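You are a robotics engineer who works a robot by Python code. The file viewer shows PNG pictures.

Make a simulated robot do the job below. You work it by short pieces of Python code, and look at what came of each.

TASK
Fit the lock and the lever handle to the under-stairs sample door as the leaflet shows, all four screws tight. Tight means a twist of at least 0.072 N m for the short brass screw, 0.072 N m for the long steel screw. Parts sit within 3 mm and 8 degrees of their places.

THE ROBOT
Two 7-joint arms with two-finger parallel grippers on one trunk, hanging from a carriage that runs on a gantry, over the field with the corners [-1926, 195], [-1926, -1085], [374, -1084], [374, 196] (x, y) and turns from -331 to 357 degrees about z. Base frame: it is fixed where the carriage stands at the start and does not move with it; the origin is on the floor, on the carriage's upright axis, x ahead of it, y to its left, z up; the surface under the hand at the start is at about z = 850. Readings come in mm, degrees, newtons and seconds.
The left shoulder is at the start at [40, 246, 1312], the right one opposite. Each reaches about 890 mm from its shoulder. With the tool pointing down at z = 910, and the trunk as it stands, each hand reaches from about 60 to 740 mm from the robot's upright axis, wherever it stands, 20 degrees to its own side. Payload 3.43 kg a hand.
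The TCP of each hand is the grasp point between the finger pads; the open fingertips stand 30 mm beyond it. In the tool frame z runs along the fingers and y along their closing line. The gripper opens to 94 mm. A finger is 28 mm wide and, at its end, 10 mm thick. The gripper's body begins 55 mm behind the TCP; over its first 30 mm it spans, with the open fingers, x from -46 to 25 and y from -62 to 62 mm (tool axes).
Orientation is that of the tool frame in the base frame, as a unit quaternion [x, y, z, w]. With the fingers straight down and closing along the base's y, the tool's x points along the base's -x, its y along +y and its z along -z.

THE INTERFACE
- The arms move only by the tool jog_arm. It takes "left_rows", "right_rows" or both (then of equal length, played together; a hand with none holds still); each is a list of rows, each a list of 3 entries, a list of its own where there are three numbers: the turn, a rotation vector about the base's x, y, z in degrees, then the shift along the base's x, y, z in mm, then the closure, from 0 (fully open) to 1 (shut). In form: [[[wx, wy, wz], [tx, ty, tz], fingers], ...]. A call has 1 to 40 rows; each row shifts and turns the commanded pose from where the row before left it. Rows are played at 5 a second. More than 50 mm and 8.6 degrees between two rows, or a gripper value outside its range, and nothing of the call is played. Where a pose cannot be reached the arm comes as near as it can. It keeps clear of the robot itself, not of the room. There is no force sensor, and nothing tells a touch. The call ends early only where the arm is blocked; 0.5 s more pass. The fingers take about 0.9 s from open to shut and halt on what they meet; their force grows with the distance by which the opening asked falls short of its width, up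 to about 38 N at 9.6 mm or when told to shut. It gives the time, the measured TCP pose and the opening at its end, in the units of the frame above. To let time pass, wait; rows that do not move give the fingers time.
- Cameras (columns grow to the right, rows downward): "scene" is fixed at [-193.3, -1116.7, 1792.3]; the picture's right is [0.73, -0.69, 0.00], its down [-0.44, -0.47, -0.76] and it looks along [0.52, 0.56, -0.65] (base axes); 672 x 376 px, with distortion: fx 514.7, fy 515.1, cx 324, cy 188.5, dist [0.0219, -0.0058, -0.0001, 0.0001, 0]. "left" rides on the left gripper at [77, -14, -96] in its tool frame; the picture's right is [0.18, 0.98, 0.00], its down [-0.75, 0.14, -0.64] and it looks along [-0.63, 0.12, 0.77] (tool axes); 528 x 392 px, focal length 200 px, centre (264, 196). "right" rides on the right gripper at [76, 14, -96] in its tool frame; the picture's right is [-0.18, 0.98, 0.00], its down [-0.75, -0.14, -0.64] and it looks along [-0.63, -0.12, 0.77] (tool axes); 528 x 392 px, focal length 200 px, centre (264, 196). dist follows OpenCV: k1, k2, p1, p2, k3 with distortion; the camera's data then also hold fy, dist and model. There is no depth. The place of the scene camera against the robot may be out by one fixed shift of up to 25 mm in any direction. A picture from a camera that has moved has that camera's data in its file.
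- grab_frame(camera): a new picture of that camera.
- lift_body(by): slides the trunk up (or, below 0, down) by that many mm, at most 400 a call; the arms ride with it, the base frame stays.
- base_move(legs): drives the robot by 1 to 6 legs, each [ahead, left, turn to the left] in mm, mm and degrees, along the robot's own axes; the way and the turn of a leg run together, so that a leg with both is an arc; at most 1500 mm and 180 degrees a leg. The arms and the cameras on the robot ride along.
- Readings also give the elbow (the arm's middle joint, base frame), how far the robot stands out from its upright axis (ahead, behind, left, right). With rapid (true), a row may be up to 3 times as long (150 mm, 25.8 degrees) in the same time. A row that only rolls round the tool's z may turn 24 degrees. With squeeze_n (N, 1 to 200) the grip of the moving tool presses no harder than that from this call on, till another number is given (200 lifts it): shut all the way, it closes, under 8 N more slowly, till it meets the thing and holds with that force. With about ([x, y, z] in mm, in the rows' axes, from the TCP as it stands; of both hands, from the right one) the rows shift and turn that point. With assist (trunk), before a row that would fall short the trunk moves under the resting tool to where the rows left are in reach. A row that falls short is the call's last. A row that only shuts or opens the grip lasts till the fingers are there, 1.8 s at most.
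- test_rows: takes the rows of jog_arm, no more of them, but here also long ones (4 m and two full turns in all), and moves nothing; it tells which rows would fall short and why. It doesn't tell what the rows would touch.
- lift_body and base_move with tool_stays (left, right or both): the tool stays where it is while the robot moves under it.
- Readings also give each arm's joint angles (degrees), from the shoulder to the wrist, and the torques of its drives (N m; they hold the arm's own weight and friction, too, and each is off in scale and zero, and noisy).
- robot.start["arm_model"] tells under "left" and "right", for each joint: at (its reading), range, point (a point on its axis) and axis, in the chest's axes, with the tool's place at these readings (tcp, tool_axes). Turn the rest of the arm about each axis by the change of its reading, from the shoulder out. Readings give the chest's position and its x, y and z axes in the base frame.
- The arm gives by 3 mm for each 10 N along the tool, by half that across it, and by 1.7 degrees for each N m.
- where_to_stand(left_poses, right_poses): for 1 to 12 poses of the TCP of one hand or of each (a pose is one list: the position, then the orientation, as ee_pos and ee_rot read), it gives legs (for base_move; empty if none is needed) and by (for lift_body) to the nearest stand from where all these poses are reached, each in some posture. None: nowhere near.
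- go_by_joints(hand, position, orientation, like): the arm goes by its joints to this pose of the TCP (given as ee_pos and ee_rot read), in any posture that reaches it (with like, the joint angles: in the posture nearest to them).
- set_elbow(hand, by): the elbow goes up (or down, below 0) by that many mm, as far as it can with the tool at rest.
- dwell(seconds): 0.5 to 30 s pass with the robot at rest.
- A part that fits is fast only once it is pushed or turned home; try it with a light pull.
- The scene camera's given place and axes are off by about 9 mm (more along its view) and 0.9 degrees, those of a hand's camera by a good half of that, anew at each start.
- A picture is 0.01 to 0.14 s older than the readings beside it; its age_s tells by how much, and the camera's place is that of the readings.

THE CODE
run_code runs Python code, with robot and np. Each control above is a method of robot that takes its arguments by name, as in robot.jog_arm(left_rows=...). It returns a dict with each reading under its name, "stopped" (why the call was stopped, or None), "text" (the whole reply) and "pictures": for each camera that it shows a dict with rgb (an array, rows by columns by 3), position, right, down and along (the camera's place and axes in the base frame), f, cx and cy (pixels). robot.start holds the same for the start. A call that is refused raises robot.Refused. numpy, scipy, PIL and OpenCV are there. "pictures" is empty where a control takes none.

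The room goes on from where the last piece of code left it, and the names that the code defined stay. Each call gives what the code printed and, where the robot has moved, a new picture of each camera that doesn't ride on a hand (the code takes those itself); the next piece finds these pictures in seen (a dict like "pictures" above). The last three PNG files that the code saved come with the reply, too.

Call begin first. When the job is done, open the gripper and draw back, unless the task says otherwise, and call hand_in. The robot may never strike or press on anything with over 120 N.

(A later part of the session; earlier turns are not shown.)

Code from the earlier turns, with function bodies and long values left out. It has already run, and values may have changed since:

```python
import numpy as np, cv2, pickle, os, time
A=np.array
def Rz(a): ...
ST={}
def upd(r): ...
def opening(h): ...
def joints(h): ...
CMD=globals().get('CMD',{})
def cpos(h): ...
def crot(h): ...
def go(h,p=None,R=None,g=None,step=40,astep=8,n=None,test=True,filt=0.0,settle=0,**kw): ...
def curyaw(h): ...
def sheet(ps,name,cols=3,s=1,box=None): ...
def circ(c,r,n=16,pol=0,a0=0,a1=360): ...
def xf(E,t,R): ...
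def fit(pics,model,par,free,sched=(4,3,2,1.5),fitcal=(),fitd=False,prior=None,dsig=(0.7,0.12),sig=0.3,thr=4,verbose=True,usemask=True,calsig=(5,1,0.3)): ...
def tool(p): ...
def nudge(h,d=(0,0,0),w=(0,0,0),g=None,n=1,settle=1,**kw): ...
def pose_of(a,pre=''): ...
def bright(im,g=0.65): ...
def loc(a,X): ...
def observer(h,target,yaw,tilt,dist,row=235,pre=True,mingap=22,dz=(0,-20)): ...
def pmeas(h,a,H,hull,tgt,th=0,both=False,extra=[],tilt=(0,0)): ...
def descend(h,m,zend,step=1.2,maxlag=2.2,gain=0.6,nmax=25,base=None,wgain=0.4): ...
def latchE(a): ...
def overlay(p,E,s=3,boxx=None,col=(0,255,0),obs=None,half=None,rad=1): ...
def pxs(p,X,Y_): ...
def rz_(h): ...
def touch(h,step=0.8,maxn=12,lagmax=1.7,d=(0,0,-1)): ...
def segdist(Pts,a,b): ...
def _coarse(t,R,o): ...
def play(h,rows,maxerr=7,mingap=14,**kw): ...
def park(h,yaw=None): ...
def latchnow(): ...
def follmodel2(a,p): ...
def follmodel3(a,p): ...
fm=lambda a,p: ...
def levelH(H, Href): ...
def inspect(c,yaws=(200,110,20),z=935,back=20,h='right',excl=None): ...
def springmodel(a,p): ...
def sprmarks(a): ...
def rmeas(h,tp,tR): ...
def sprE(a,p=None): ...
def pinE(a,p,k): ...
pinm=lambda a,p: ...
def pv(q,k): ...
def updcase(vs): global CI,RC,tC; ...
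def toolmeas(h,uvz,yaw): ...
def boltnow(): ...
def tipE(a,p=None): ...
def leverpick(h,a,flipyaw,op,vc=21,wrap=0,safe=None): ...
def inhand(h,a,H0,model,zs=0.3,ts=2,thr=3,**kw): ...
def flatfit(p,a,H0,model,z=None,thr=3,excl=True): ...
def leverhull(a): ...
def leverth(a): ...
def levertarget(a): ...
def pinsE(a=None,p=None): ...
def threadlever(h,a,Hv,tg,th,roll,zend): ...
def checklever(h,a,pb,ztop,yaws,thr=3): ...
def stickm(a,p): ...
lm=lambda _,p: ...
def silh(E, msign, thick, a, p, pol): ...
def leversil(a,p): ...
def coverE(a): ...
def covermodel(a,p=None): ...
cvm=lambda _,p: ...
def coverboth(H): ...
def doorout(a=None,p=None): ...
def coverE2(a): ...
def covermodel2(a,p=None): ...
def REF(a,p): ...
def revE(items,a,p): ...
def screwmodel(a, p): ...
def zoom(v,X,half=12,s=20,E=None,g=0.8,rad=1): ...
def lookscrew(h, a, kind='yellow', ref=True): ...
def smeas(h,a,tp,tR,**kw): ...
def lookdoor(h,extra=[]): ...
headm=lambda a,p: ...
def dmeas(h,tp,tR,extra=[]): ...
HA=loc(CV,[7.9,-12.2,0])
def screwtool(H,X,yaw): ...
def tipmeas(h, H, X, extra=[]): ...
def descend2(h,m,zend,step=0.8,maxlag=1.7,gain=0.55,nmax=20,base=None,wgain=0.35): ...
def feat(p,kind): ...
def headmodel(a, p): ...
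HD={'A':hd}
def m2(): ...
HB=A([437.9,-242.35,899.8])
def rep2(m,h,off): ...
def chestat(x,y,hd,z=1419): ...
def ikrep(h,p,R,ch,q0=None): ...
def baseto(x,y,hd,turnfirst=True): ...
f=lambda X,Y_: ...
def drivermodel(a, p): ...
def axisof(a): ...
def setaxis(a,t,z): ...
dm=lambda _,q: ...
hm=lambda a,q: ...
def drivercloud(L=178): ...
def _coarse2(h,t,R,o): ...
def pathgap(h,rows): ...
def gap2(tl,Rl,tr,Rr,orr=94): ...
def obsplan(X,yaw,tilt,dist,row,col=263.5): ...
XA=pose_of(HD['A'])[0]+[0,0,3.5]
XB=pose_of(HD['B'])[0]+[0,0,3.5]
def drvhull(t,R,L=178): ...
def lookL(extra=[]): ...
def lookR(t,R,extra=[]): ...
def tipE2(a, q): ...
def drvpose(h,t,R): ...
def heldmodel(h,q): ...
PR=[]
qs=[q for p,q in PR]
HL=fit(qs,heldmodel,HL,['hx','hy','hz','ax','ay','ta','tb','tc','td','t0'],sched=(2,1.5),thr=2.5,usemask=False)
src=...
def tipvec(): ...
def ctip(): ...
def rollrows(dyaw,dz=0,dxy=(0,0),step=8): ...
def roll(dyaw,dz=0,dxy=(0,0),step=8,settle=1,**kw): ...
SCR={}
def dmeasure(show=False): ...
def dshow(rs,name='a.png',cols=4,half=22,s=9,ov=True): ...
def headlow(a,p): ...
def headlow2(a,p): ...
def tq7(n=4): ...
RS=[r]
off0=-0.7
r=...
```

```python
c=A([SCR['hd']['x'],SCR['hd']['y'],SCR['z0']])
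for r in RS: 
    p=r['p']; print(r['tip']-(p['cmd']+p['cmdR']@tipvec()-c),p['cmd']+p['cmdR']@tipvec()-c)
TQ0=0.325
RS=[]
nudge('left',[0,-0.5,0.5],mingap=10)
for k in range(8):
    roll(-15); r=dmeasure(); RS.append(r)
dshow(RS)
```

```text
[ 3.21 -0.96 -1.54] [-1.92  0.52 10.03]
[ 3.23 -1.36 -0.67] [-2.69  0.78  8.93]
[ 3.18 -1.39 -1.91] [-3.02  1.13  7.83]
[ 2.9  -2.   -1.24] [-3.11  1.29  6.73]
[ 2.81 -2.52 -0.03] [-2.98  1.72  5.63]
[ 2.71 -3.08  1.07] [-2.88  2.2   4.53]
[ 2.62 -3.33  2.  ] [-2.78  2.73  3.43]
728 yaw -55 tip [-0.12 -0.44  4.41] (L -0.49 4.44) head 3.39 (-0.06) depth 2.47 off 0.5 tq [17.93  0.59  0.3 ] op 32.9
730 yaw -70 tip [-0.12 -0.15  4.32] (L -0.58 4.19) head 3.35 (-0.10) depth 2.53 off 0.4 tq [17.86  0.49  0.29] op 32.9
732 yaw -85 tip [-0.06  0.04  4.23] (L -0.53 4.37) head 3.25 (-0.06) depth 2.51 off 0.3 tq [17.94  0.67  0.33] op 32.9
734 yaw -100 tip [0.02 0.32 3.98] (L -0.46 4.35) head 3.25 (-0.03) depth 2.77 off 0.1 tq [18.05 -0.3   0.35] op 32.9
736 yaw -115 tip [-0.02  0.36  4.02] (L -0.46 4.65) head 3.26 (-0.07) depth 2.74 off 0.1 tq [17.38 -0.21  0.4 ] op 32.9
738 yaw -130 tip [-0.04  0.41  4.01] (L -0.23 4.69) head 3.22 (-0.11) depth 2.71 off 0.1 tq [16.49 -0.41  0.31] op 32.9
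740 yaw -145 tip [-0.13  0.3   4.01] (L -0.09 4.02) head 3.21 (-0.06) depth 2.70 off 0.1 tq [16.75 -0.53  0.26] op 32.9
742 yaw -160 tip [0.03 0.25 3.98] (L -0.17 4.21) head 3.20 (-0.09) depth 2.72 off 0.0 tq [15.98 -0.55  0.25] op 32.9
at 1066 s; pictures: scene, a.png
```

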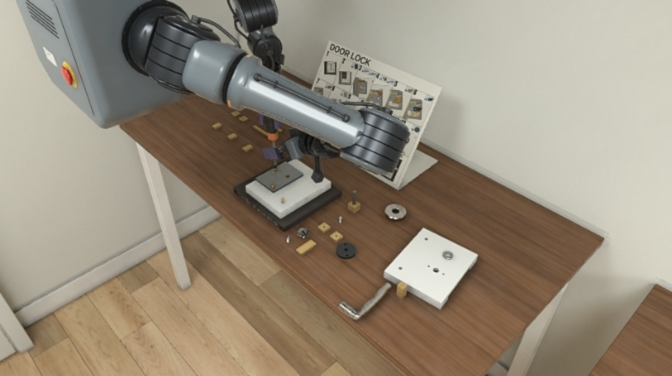

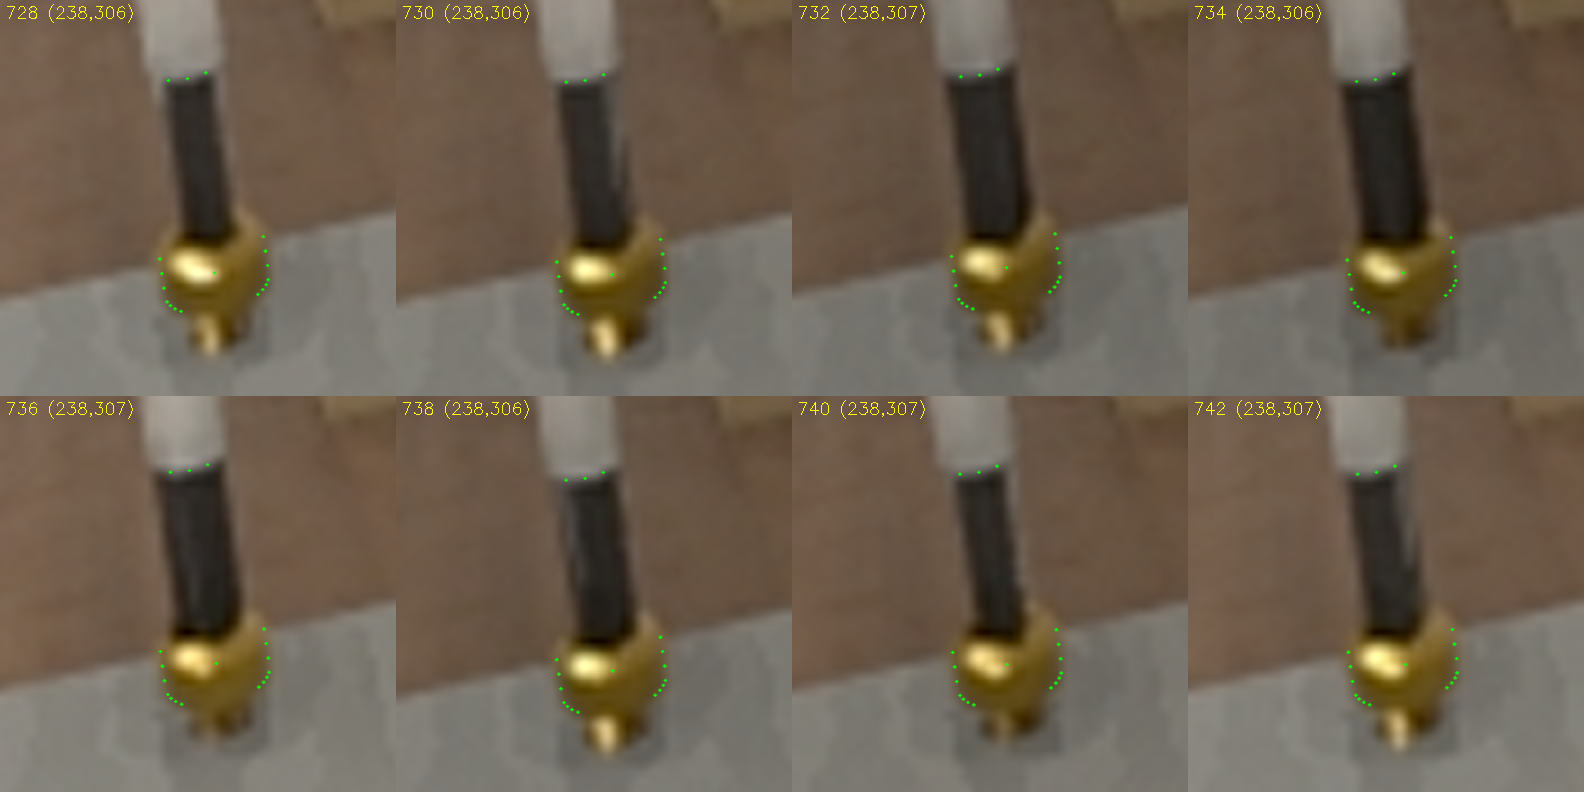

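```python
src='''
def twist(n=5):
    L=[ST['left_joint torques'][6]]
    for k in range(n): upd(robot.dwell(seconds=0.5)); L.append(ST['left_joint torques'][6])
    return float(np.mean(L)-TQ0)
def saxis(): return A([SCR['hd']['x'],SCR['hd']['y'],SCR['z0']])
def settip(z,n=2,xy=(0,0)):
    # command the tip so that, unloaded, it would stand at height z over the plate, on the screw's axis
    t=saxis()+[xy[0],xy[1],z]-SCR['o']; nudge('left',t-ctip(),n=n,mingap=10)
def learn(r,g=0.4):
    p=r['p']; o=r['tip']+saxis()-(p['cmd']+p['cmdR']@tipvec()); SCR['o']=SCR['o']+g*(o-SCR['o'])
def reenter(back=273,pre=2.5,tol=0.7):
    hz=SCR['hd']['z']-SCR['z0']; top=hz+SCR['top']
    settip(top+2.5)
    roll(back,step=8.4)
    for k in range(4):
        r=dmeasure(); learn(r)
        if np.abs(r['tip'][:2]).max()<tol: break
        settip(top+2.0,n=1)
    settip(hz+SCR['in']-pre,n=3); return dmeasure()
def turn(deg,pre=2.5,pitch=0.8):
    hz=SCR['hd']['z']-SCR['z0']; zt=max(hz-pitch*deg/360,0)+SCR['in']-pre
    d=saxis()+[0,0,zt]-SCR['o']-ctip(); roll(-deg,dz=d[2],dxy=d[:2]); return dmeasure()
'''
open('lib34.py','w').write(src); exec(src)
SCR.update(o=A([3.15,-1.2,-1.1]),top=4.6); SCR['in']=0.8
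RS=[]
for d in (45,75,75): RS.append(turn(d))
print('twist',twist())
RS.append(reenter())
for d in (90,90,93): RS.append(turn(d))
print('twist',twist())
dshow(RS)
```

```text
744 yaw -205 tip [0.11 0.15 3.81] (L 0.30 4.85) head 3.02 (-0.08) depth 2.71 off 1.3 tq [16.13 -0.77  0.28] op 32.9
746 yaw -280 tip [-0.15 -0.53  3.88] (L 0.35 4.03) head 2.86 (-0.09) depth 2.48 off 1.6 tq [14.56 -0.52  0.29] op 32.9
748 yaw -355 tip [-0.1  -0.73  3.89] (L 0.08 3.54) head 2.70 (-0.09) depth 2.31 off 1.8 tq [16.64 -0.81  0.26] op 32.9
twist -0.0033333333333332993
750 yaw -82 tip [-0.96  0.39  9.17] (L -1.39 9.24) head 2.67 (-0.16) depth -3.00 off -1.7 tq [18.6  -0.34  0.3 ] op 32.9
752 yaw -82 tip [-0.81  0.48  9.06] (L -1.29 9.18) head 2.73 (-0.14) depth -2.82 off -1.6 tq [18.98 -0.11  0.27] op 32.9
754 yaw -82 tip [0.68 0.61 9.85] (L 0.01 10.01) head 2.68 (-0.13) depth -3.66 off -0.9 tq [19.18  0.27  0.33] op 32.9
756 yaw -82 tip [-0.26  0.08  3.63] (L -1.00 3.84) head 2.71 (-0.13) depth 2.59 off 1.4 tq [17.59  0.05  0.4 ] op 32.9
758 yaw -172 tip [ 0.01 -0.07  3.3 ] (L -0.05 3.38) head 2.52 (-0.10) depth 2.72 off 1.3 tq [16.53 -0.27  0.3 ] op 32.9
760 yaw -262 tip [-2.   -0.65  3.5 ] (L -2.87 4.05) head 2.28 (-0.10) depth 2.28 off 1.6 tq [16.34 -1.6   0.31] op 32.9
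762 yaw -355 tip [-0.09 -0.88  3.28] (L -0.03 3.04) head 2.10 (-0.12) depth 2.32 off 1.7 tq [16.28 -1.15  0.3 ] op 32.9
twist -0.0050000000000000044
at 1096 s; pictures: scene, a.png
```

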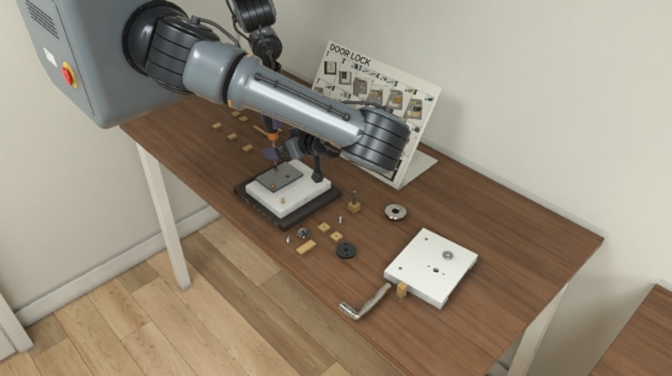

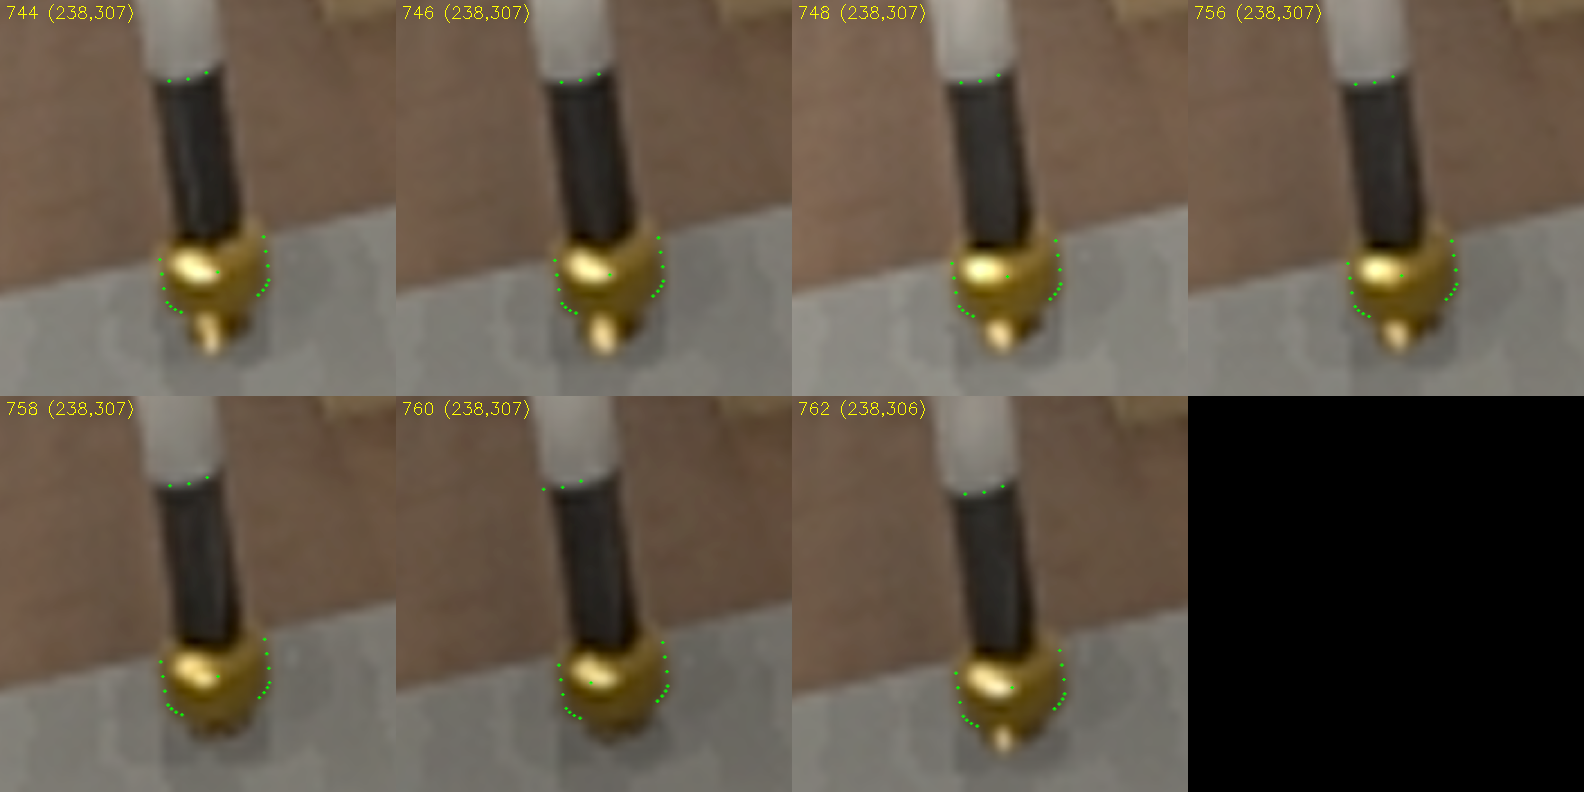

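```python
src='''
def stroke(steps,lim=0.06,n=2,pre=2.5,**kw):
    RS=[]
    for d in steps:
        r=turn(d,pre=pre,**kw); RS.append(r); t=twist(n)
        if abs(t)>lim*0.8: t=(t*(n+1)+twist(5)*6)/(n+7)
        r['tw']=t; print('    twist %.3f'%t)
        if abs(t)>lim: return RS,True
    return RS,False
'''
exec(src); open('lib35.py','w').write(src)
RS=[reenter()]
x,stop=stroke((90,90,93)); RS+=x
if not stop:
    RS.append(reenter()); x,stop=stroke((48,45,45,45,45,45)); RS+=x
dshow(RS[-8:])
```

```text
764 yaw -82 tip [ 1.13 -0.38 11.08] (L 0.45 11.09) head 2.02 (-0.09) depth -5.56 off 0.6 tq [18.46 -0.35  0.28] op 32.9
766 yaw -82 tip [ 1.09 -0.26  9.51] (L 0.47 9.46) head 2.16 (-0.07) depth -3.84 off 0.3 tq [19.36 -0.21  0.39] op 32.9
768 yaw -82 tip [0.34 0.42 9.18] (L -0.25 9.37) head 2.09 (-0.10) depth -3.60 off 0.3 tq [18.7  -0.23  0.31] op 32.9
770 yaw -82 tip [-0.04  0.05  3.05] (L -0.70 3.04) head 2.13 (-0.10) depth 2.58 off 2.7 tq [17.07 -0.22  0.33] op 32.9
772 yaw -172 tip [-0.15  0.06  2.78] (L -0.31 2.92) head 1.90 (-0.11) depth 2.62 off 2.6 tq [15.71 -0.1   0.34] op 32.9
    twist 0.008
774 yaw -262 tip [-1.98 -0.19  2.96] (L -2.95 2.91) head 1.82 (-0.10) depth 2.36 off 3.0 tq [15.46 -0.31  0.33] op 32.9
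    twist 0.008
776 yaw -355 tip [-0.13 -0.84  2.73] (L -0.21 2.70) head 1.65 (-0.16) depth 2.42 off 2.8 tq [16.26 -0.14  0.31] op 32.9
    twist -0.018
778 yaw -82 tip [-0.01  0.65  8.65] (L -0.82 8.58) head 1.61 (-0.08) depth -3.54 off -0.1 tq [19.2   0.48  0.32] op 32.9
780 yaw -82 tip [-0.14 -0.28  2.47] (L -0.88 2.76) head 1.60 (-0.05) depth 2.62 off 2.5 tq [17.73  0.08  0.29] op 32.9
782 yaw -130 tip [-0.35  0.23  2.31] (L -0.75 2.62) head 1.60 (-0.10) depth 2.79 off 2.5 tq [16.84  0.23  0.3 ] op 32.9
    twist -0.032
784 yaw -175 tip [-0.09  0.27  2.05] (L -0.25 2.63) head 1.46 (-0.10) depth 2.91 off 2.2 tq [16.93 -0.81  0.39] op 32.9
    twist 0.045
786 yaw -220 tip [-0.19  0.03  2.09] (L 0.16 2.96) head 1.40 (-0.11) depth 2.81 off 2.4 tq [16.64 -0.21  0.28] op 32.9
    twist -0.025
788 yaw -265 tip [-0.   -0.52  2.19] (L 0.95 3.37) head 1.32 (-0.05) depth 2.63 off 2.6 tq [15.72  0.    0.26] op 32.9
    twist -0.018
790 yaw -310 tip [-0.07 -0.71  2.21] (L 0.11 2.08) head 1.19 (-0.05) depth 2.48 off 2.7 tq [15.64 -0.49  0.3 ] op 32.9
    twist -0.008
792 yaw -355 tip [-0.05 -0.91  2.14] (L 0.10 1.72) head 1.08 (-0.06) depth 2.44 off 2.7 tq [15.73 -0.4   0.34] op 32.9
    twist 0.032
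at 1142 s; pictures: scene, a.png
```

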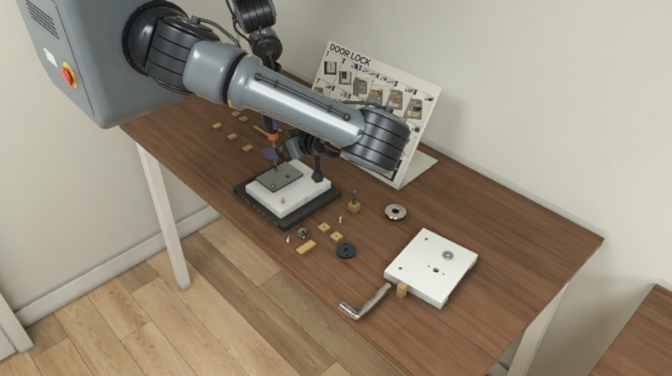

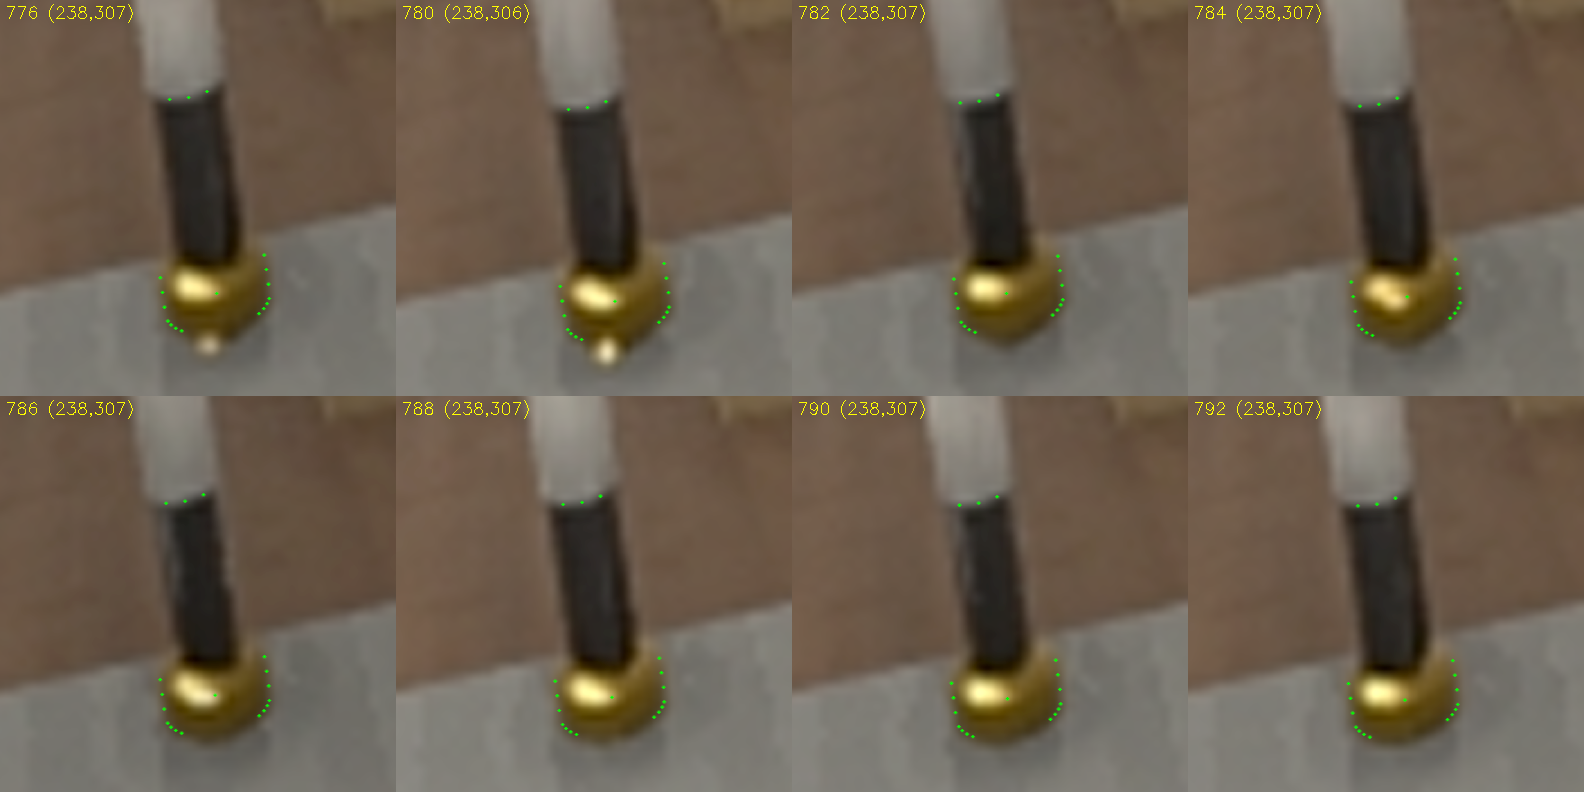

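```python
RS=[reenter()]
x,stop=stroke((33,30,30,30,30,30,30,30,30),lim=0.05); RS+=x
dshow(RS[-8:])
```

```text
794 yaw -82 tip [ 0.18 -0.21  8.57] (L -0.55 8.81) head 1.12 (-0.12) depth -3.95 off 0.4 tq [18.51 -0.31  0.3 ] op 32.9
796 yaw -82 tip [-0.15 -0.32  1.88] (L -0.88 1.73) head 1.05 (-0.05) depth 2.67 off 2.6 tq [16.84 -0.3   0.39] op 32.9
798 yaw -115 tip [-0.26  0.07  1.7 ] (L -0.74 2.04) head 1.01 (-0.15) depth 2.81 off 2.6 tq [18.02  0.13  0.37] op 32.9
    twist 0.018
800 yaw -145 tip [-0.18  0.13  1.67] (L -0.46 2.09) head 0.92 (-0.07) depth 2.74 off 2.6 tq [17.6  -0.88  0.28] op 32.9
    twist 0.002
802 yaw -175 tip [-0.15  0.21  1.45] (L -0.23 1.87) head 0.83 (-0.06) depth 2.89 off 2.4 tq [17.17 -1.56  0.41] op 32.9
    twist 0.022
804 yaw -205 tip [-0.22  0.2   1.37] (L -0.25 2.71) head 0.78 (-0.10) depth 2.91 off 2.5 tq [16.89 -0.98  0.31] op 32.9
    twist -0.028
806 yaw -235 tip [-0.16 -0.17  1.6 ] (L -0.14 1.99) head 0.70 (-0.07) depth 2.60 off 2.7 tq [16.5  -1.25  0.27] op 32.9
    twist -0.028
808 yaw -265 tip [-1.84 -0.29  1.67] (L -2.73 1.52) head 0.76 (-0.12) depth 2.58 off 2.9 tq [15.83 -0.3   0.27] op 32.9
    twist -0.032
810 yaw -295 tip [-0.02 -0.62  1.52] (L 0.37 1.33) head 0.57 (-0.08) depth 2.55 off 2.7 tq [16.1  -0.62  0.37] op 32.9
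    twist 0.002
812 yaw -325 tip [ 0.03 -0.91  1.62] (L -0.08 1.43) head 0.50 (-0.11) depth 2.38 off 3.0 tq [16.87 -0.78  0.33] op 32.9
    twist -0.008
814 yaw -355 tip [-0.1  -0.89  1.48] (L 0.10 1.29) head 0.50 (-0.07) depth 2.52 off 2.9 tq [16.92 -1.5   0.34] op 32.9
    twist 0.012
at 1170 s; pictures: scene, a.png
```

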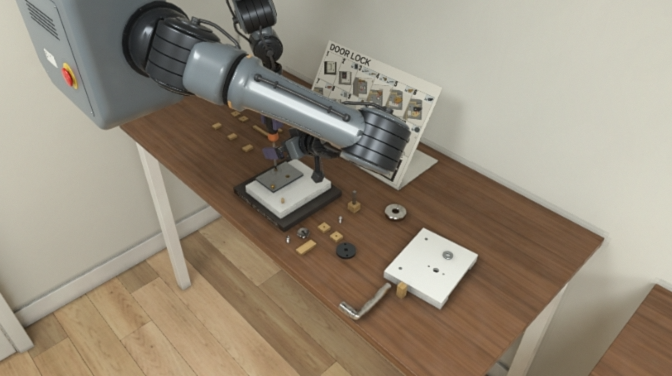

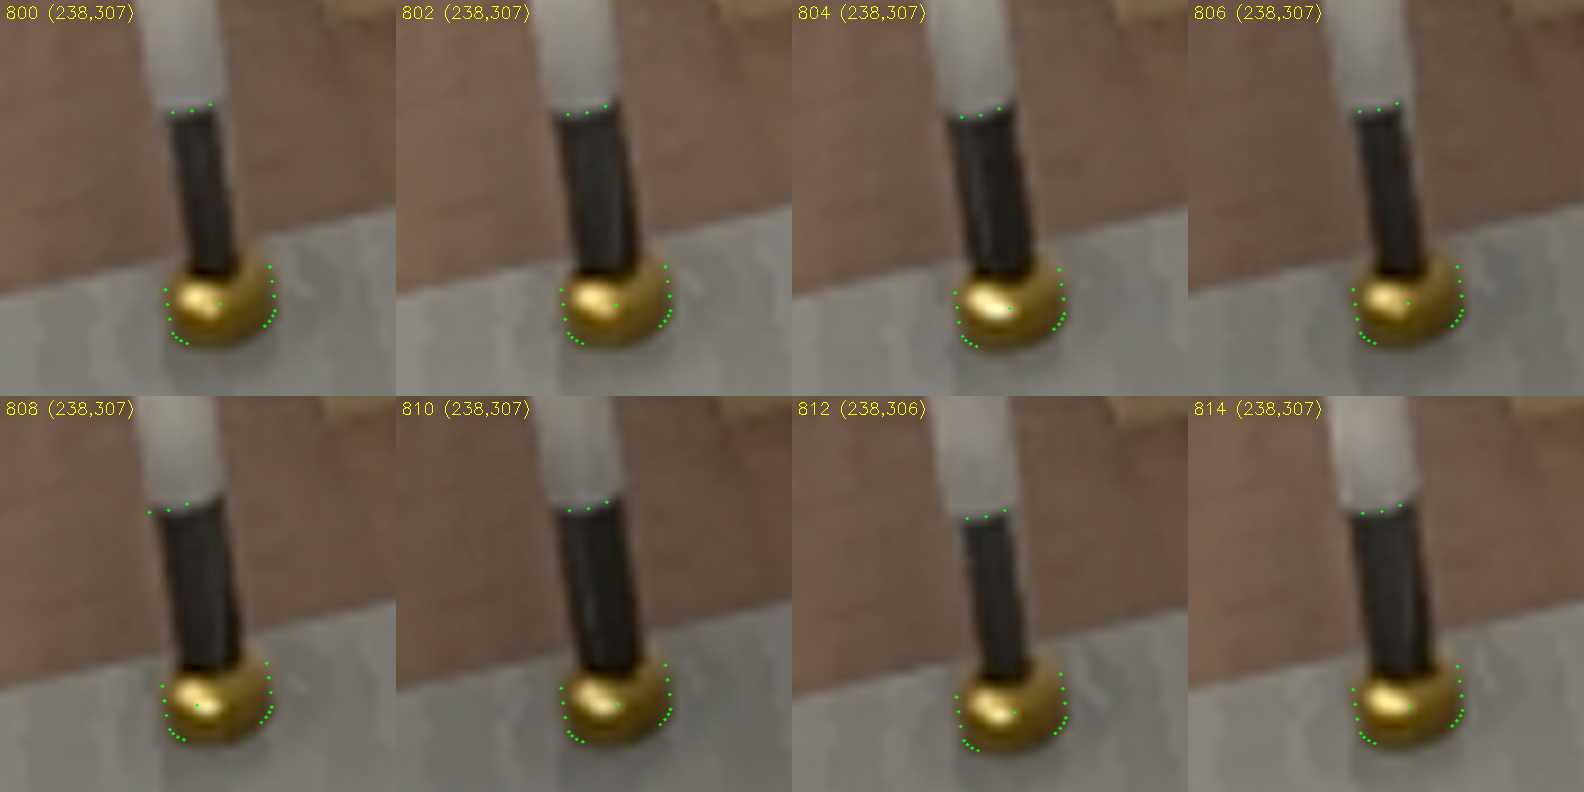

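```python
RS=[reenter()]
x,stop=stroke((18,)+(15,)*17,lim=0.05,n=3); RS+=x
dshow(RS[-8:])
```

```text
816 yaw -82 tip [ 0.72 -0.45  9.18] (L -0.01 9.19) head 0.62 (-0.15) depth -5.06 off 1.7 tq [19.44  0.33  0.39] op 32.9
818 yaw -82 tip [ 0.4  -0.11  8.33] (L -0.40 8.33) head 0.54 (-0.14) depth -4.29 off 2.0 tq [18.43  0.1   0.27] op 32.9
820 yaw -82 tip [-0.23 -0.33  1.34] (L -0.98 1.21) head 0.55 (-0.08) depth 2.70 off 3.8 tq [16.63 -0.27  0.27] op 32.9
822 yaw -100 tip [-0.18 -0.33  1.23] (L -0.85 1.30) head 0.48 (-0.01) depth 2.75 off 3.7 tq [17.99  0.31  0.31] op 32.9
    twist 0.000
824 yaw -115 tip [-0.33  0.    1.07] (L -0.74 1.45) head 0.40 (-0.07) depth 2.84 off 3.6 tq [16.58 -0.04  0.29] op 32.9
    twist -0.018
826 yaw -130 tip [-0.3   0.18  1.02] (L -0.63 1.53) head 0.49 (-0.05) depth 2.97 off 3.6 tq [16.05 -0.31  0.24] op 32.9
    twist -0.013
828 yaw -145 tip [-0.2   0.09  1.09] (L -0.50 1.38) head 0.43 (-0.03) depth 2.84 off 3.6 tq [16.62 -0.03  0.43] op 32.9
    twist 0.028
830 yaw -160 tip [-0.16  0.32  0.97] (L -0.39 1.44) head 0.47 (-0.03) depth 3.00 off 3.5 tq [16.34 -0.09  0.27] op 32.9
    twist -0.040
time: 1192.3
left_ee_pos: [490.3, -190.1, 1080.4]
left_ee_rot: [0.999, 0.04, 0.001, -0.001]
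left_opening: 32.9
left_joint angles: [109.6, -5.0, -121.0, 109.2, -53.4, 8.5, 27.1]
left_joint torques: [15.72, 0.52, 8.94, -0.35, 0.3, -0.12, 0.39]
left_elbow: [513.1, 45.6, 1509.2]
right_ee_pos: [505.8, -226.3, 998.7]
right_ee_rot: [-0.612, 0.613, 0.352, 0.354]
right_opening: 93.9
right_joint angles: [59.2, 55.9, -103.6, 110.1, -15.7, 16.2, 41.8]
right_joint torques: [14.44, 3.37, 7.72, 4.19, 1.11, 0.76, 0.1]
right_elbow: [363.3, -652.4, 1296.5]
left joints allow a turn about the tool's z of: [180.0, -150.0]
trunk travel left (down, up): [-725.0, 56.0]
robot x, y, heading: [152.8, -139.6, -1.1]
stands out: [444.0, 94.0, 310.0, 585.0]
chest position: [148.8, -139.5, 1412.7]
chest axes: [[0.9999, -0.0169, 0.0003], [0.0169, 0.9999, 0.0001], [-0.0003, -0.0001, 1.0]]
Traceback (most recent call last):
  File "code162", line 2, in <module>
    x,stop=stroke((18,)+(15,)*17,lim=0.05,n=3); RS+=x
           ~~~~~~^^^^^^^^^^^^^^^^^^^^^^^^^^^^^
RuntimeError: did not follow: [ 4.1  -0.49  5.8 ] [ 0.12 -0.11 -0.41]
at 1192 s; pictures: scene
```

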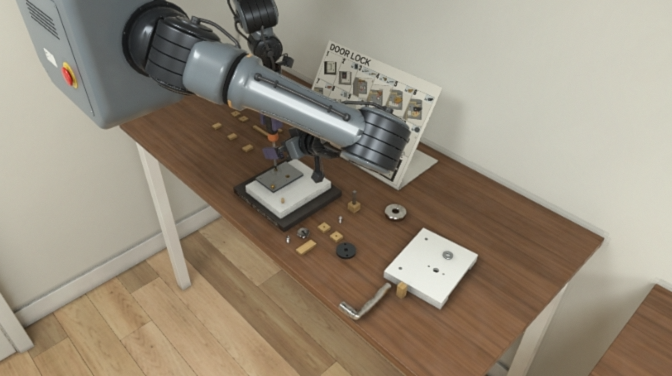

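```python
def rebase():
    CMD['left'][0]=CMD['left'][0]+SCR['o']; SCR['o']=np.zeros(3)
print(SCR['o']); rebase()
r=dmeasure(); print(twist(6))
n=int((curyaw('left')+356)/15)
x,stop=stroke((15,)*n,lim=0.05,n=3); RS=x
dshow(RS[-8:])
```

```text
[ 4.25 -0.75  1.27]
832 yaw -175 tip [-0.08  0.23  1.  ] (L -0.15 1.19) head 0.46 (-0.09) depth 2.96 off 2.3 tq [15.72 -0.35  0.39] op 32.9
-0.04642857142857143
834 yaw -190 tip [-0.01  0.17  1.03] (L 0.07 2.74) head 0.46 (-0.04) depth 2.93 off 2.3 tq [16.02 -0.85  0.23] op 32.9
    twist -0.052
at 1200 s; pictures: scene, a.png
```

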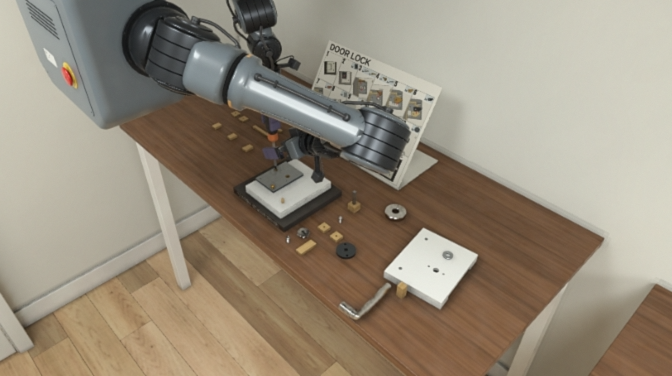

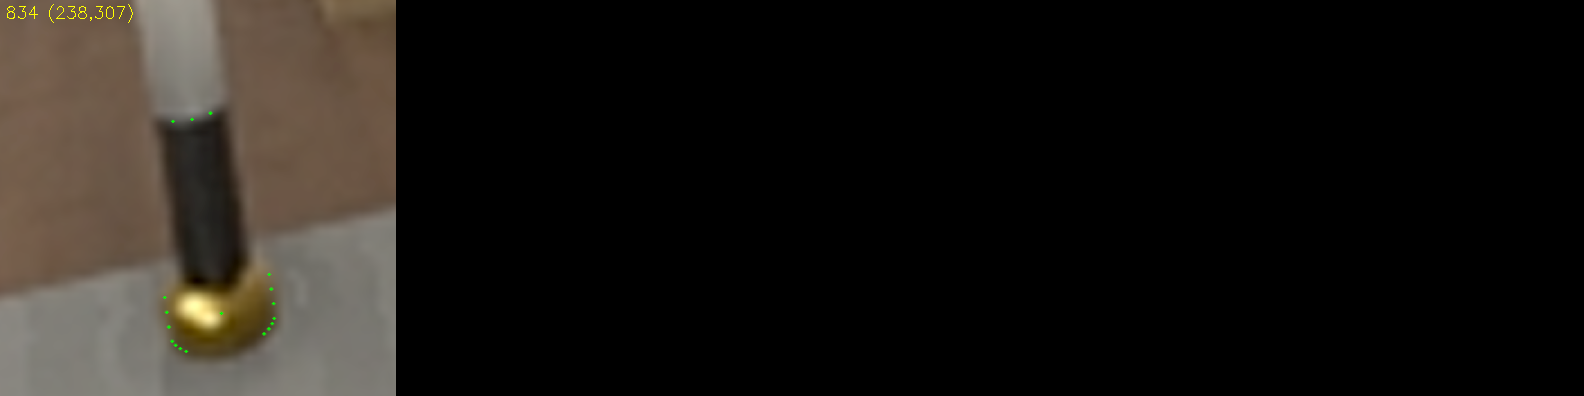

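```python
RS=[];LOG=[]
for k in range(13):
    if curyaw('left')<-350: break
    r=turn(12,pre=3.8); t=twist(11); RS.append(r); LOG.append((round(curyaw('left')),round(t,3))); print('    twist %.3f'%t)
    if t<-0.105 or r['hz']+3.5-r['tip'][2]<1.9: break
print(LOG)
dshow(RS[-8:])
```

```text
836 yaw -202 tip [-0.03  0.38  0.91] (L -0.23 2.09) head 0.49 (-0.05) depth 3.09 off 3.5 tq [14.72 -0.54  0.26] op 32.9
    twist -0.073
838 yaw -214 tip [-0.01 -0.01  1.06] (L 0.16 1.94) head 0.42 (-0.04) depth 2.86 off 3.6 tq [14.13 -0.92  0.24] op 32.8
    twist -0.097
840 yaw -226 tip [-0.04 -0.35  1.22] (L 0.22 2.18) head 0.46 (-0.01) depth 2.75 off 3.8 tq [15.02 -1.07  0.22] op 32.8
    twist -0.122
[(-202, -0.073), (-214, -0.097), (-226, -0.122)]
at 1219 s; pictures: scene, a.png
```

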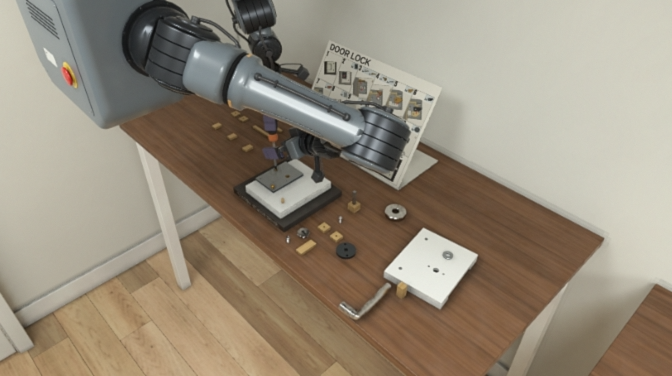

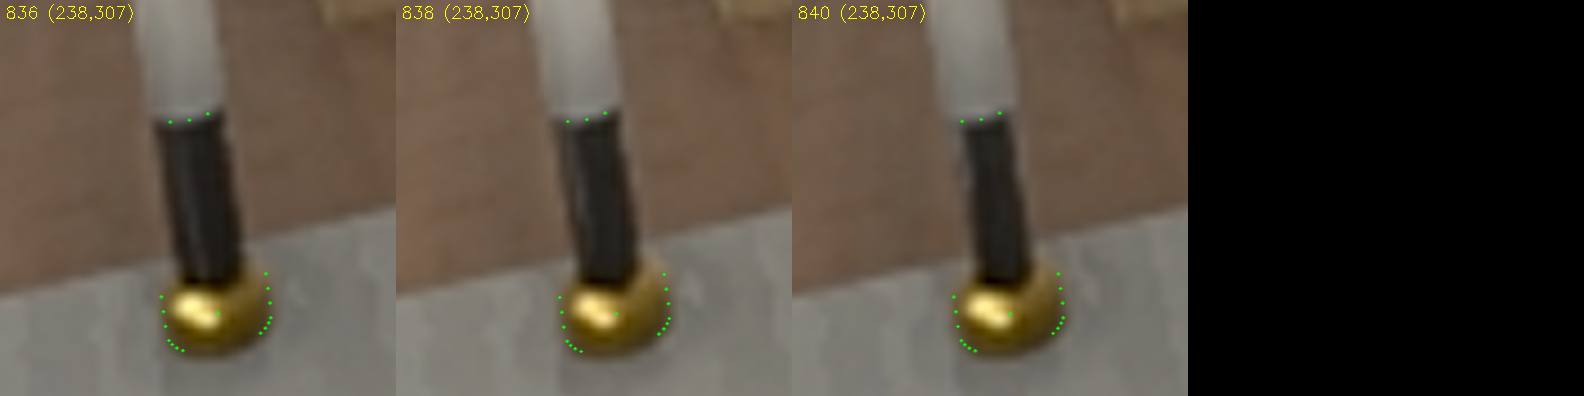

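```python
t1=twist(20); print('loaded',t1)
hz=SCR['hd']['z']-SCR['z0']
roll(1.5)
settip(hz+SCR['top']+4,n=4)
r=dmeasure(); learn(r,0.6); t0=twist(20); print('free',t0,'net',t1-t0)
TIGHT={'A':t1-t0}
dshow([r],cols=1,s=14)
```

```text
loaded -0.10547619047619047
842 yaw -224 tip [-2.57 -1.9   9.8 ] (L -2.20 10.67) head 0.42 (0.05) depth -5.88 off 0.7 tq [17.88 -1.72  0.29] op 32.8
free 0.0007142857142856673 net -0.10619047619047614
at 1241 s; pictures: scene, a.png
```

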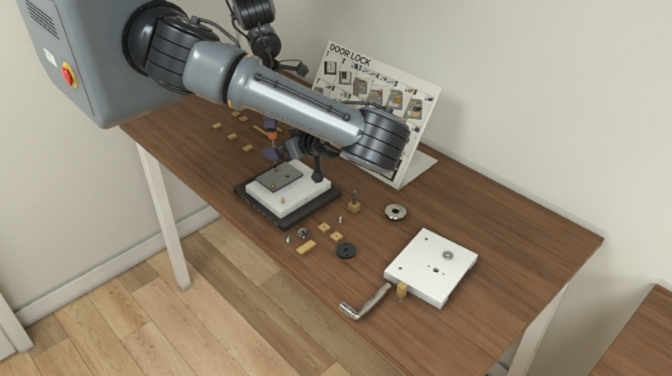

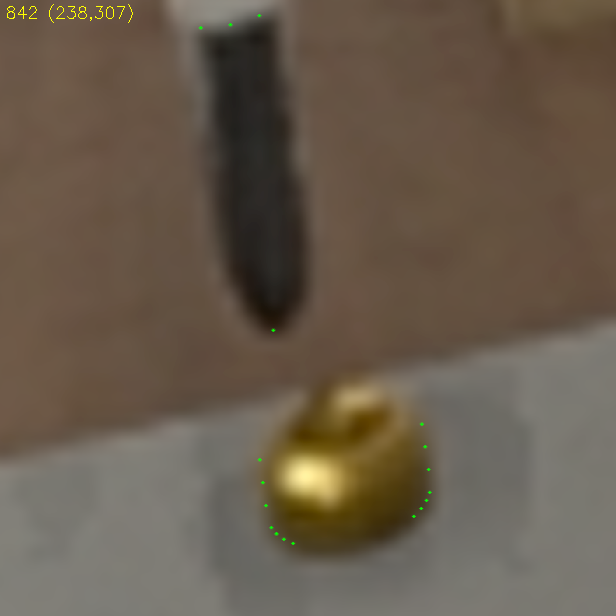

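```python
settip(25,n=3)
vp,vR,g,zm=obsplan(XB,90,60,175,330); print(vp,g,zm)
go('right',cpos('right')+[0,-130,0],step=25)
go('right',vp+[0,-70,0],vR,step=25,filt=0.6)
rebase()
SCR.update(hd=dict(HD['B'],R=4.25,k=3),z0=HB[2])
settip(25,n=4)
roll(-40-curyaw('left'),step=8.4)
go('right',vp,vR,step=20,settle=1)
settip(12,n=2)
RS=[]
for k in range(5):
    r=dmeasure(); RS.append(r); learn(r,0.9 if k==0 else 0.5)
    if k and np.abs(r['tip'][:2]).max()<0.6: break
    settip(10,n=1)
print(r['p']['loc'],r['q']['loc'],r['q']['d'])
dshow(RS[-2:],cols=2,s=14); sheet([bright(overlay(x,REF({},x),1.5),0.8) for x in(r['p'],r['q'])],'b.png',2)
```

```text
[ 449.85 -279.1   997.25] 20.254393681810168 943.8173443375965
Traceback (most recent call last):
  File "code166", line 8, in <module>
    roll(-40-curyaw('left'),step=8.4)
    ~~~~^^^^^^^^^^^^^^^^^^^^^^^^^^^^^
AssertionError: 174.2999999999999
at 1246 s; pictures: scene
```

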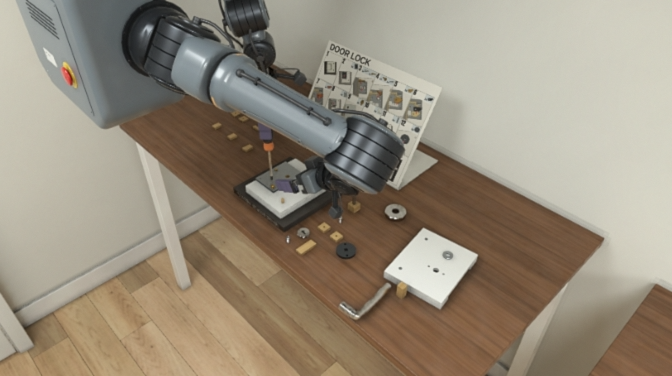

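```python
print(joints('left'))
roll(-55-curyaw('left'),step=8.4); print(joints('left'))
go('right',vp,vR,step=20,settle=1)
settip(12,n=2)
RS=[]
for k in range(5):
    r=dmeasure(); RS.append(r); learn(r,0.9 if k==0 else 0.5)
    if k and np.abs(r['tip'][:2]).max()<0.6: break
    settip(10,n=1)
print(r['p']['loc'],r['q']['loc'],r['q']['d'])
dshow(RS[-2:],cols=2,s=14); sheet([bright(overlay(x,REF({},x),1.5),0.8) for x in(r['p'],r['q'])],'b.png',2)
```

```text
[ 117.2  -15.1 -118.3  110.5  -48.1   13.3  -10.2]
[ 100.3   -9.4 -105.8  106.5  -70.6    5.   150.9]
844 yaw -55 tip [ 1.47  0.86 12.2 ] (L 1.90 11.82) head 3.52 (-0.24) depth -5.17 off 0.2 tq [17.35  0.38  0.33] op 32.8
846 yaw -55 tip [-0.8  -0.44 10.22] (L -0.33 9.57) head 3.56 (-0.27) depth -3.16 off 0.4 tq [17.17  0.34  0.36] op 32.8
848 yaw -55 tip [-0.74 -0.38 10.2 ] (L -0.24 9.78) head 3.47 (-0.29) depth -3.23 off 0.5 tq [17.07 -0.09  0.32] op 32.8
850 yaw -55 tip [-0.68 -0.32 10.25] (L -0.11 9.69) head 3.58 (-0.24) depth -3.17 off 0.6 tq [16.95 -0.4   0.29] op 32.8
852 yaw -55 tip [-0.65 -0.35 10.29] (L -0.14 9.73) head 3.43 (-0.31) depth -3.36 off 0.8 tq [16.89  0.19  0.32] op 32.8
(89, 0.18, [0.32, 0.34, 0.27]) (98, 0.17, [0.23, 0.24, 0.18]) [-0.3   0.13 -0.8  -0.07 -0.05 -0.05]
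at 1256 s; pictures: scene, a.png, b.png
```

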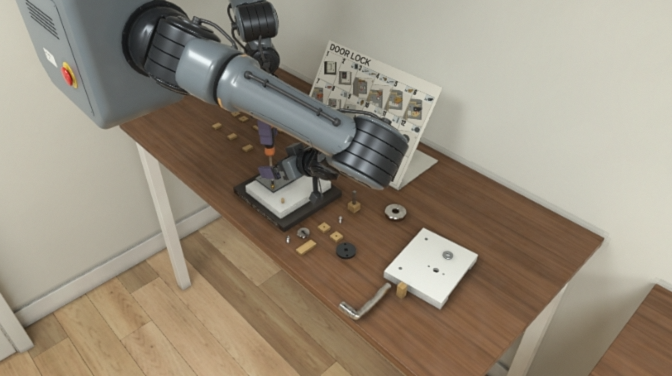

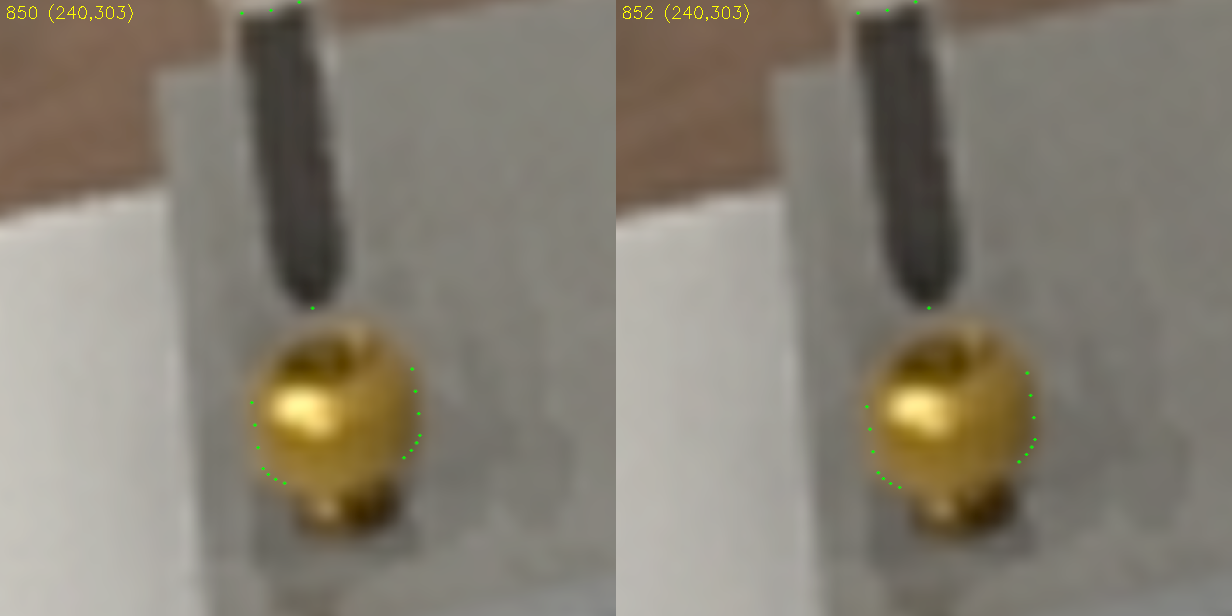

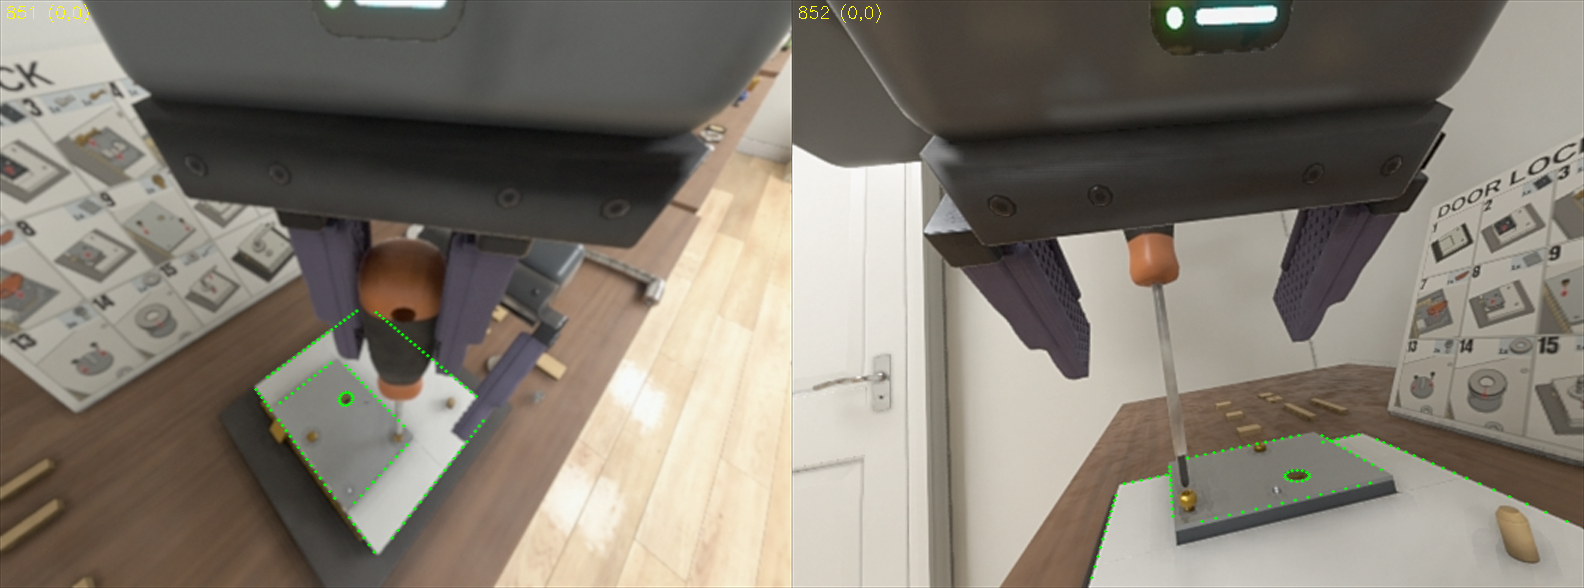

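```python
SCR['hd']['x']-=0.3
hz=SCR['hd']['z']-SCR['z0']
settip(hz+SCR['in']-1.5,n=4); r=dmeasure(); RS=[r]
for d in (20,20,25,25): RS.append(turn(d,pre=2.0))
for d in (70,75,75): RS.append(turn(d))
print(joints('left'))
dshow(RS)
```

```text
854 yaw -55 tip [-0.12 -0.66  5.74] (L 0.35 5.57) head 3.40 (0.05) depth 1.15 off 3.7 tq [15.78  0.05  0.39] op 32.8
856 yaw -75 tip [ 0.04 -0.2   5.46] (L 0.04 5.45) head 3.39 (0.07) depth 1.44 off 4.0 tq [15.2   0.06  0.31] op 32.8
858 yaw -95 tip [ 0.06 -0.08  5.29] (L -0.22 5.35) head 3.32 (0.06) depth 1.53 off 3.8 tq [14.11  0.36  0.34] op 32.8
860 yaw -120 tip [-0.08  0.35  5.26] (L -0.02 5.45) head 3.22 (-0.06) depth 1.46 off 3.9 tq [14.09 -0.78  0.34] op 32.8
862 yaw -145 tip [0.02 0.38 5.08] (L -0.00 5.59) head 3.17 (0.05) depth 1.60 off 3.8 tq [14.72 -1.05  0.33] op 32.8
864 yaw -215 tip [0.14 0.47 4.02] (L 0.62 4.11) head 3.14 (0.09) depth 2.62 off 3.4 tq [14.41 -1.37  0.28] op 32.8
866 yaw -290 tip [0.1  0.68 3.73] (L 0.83 4.25) head 2.80 (0.04) depth 2.57 off 3.1 tq [14.72 -0.74  0.31] op 32.8
868 yaw -365 tip [ 1.84 -0.47  4.27] (L 2.39 3.76) head 2.82 (-0.02) depth 2.05 off 4.0 tq [14.46 -0.93  0.27] op 32.8
[ 114.1  -16.2 -120.4  108.3  -47.9   11.4 -152.1]
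at 1269 s; pictures: scene, a.png
```

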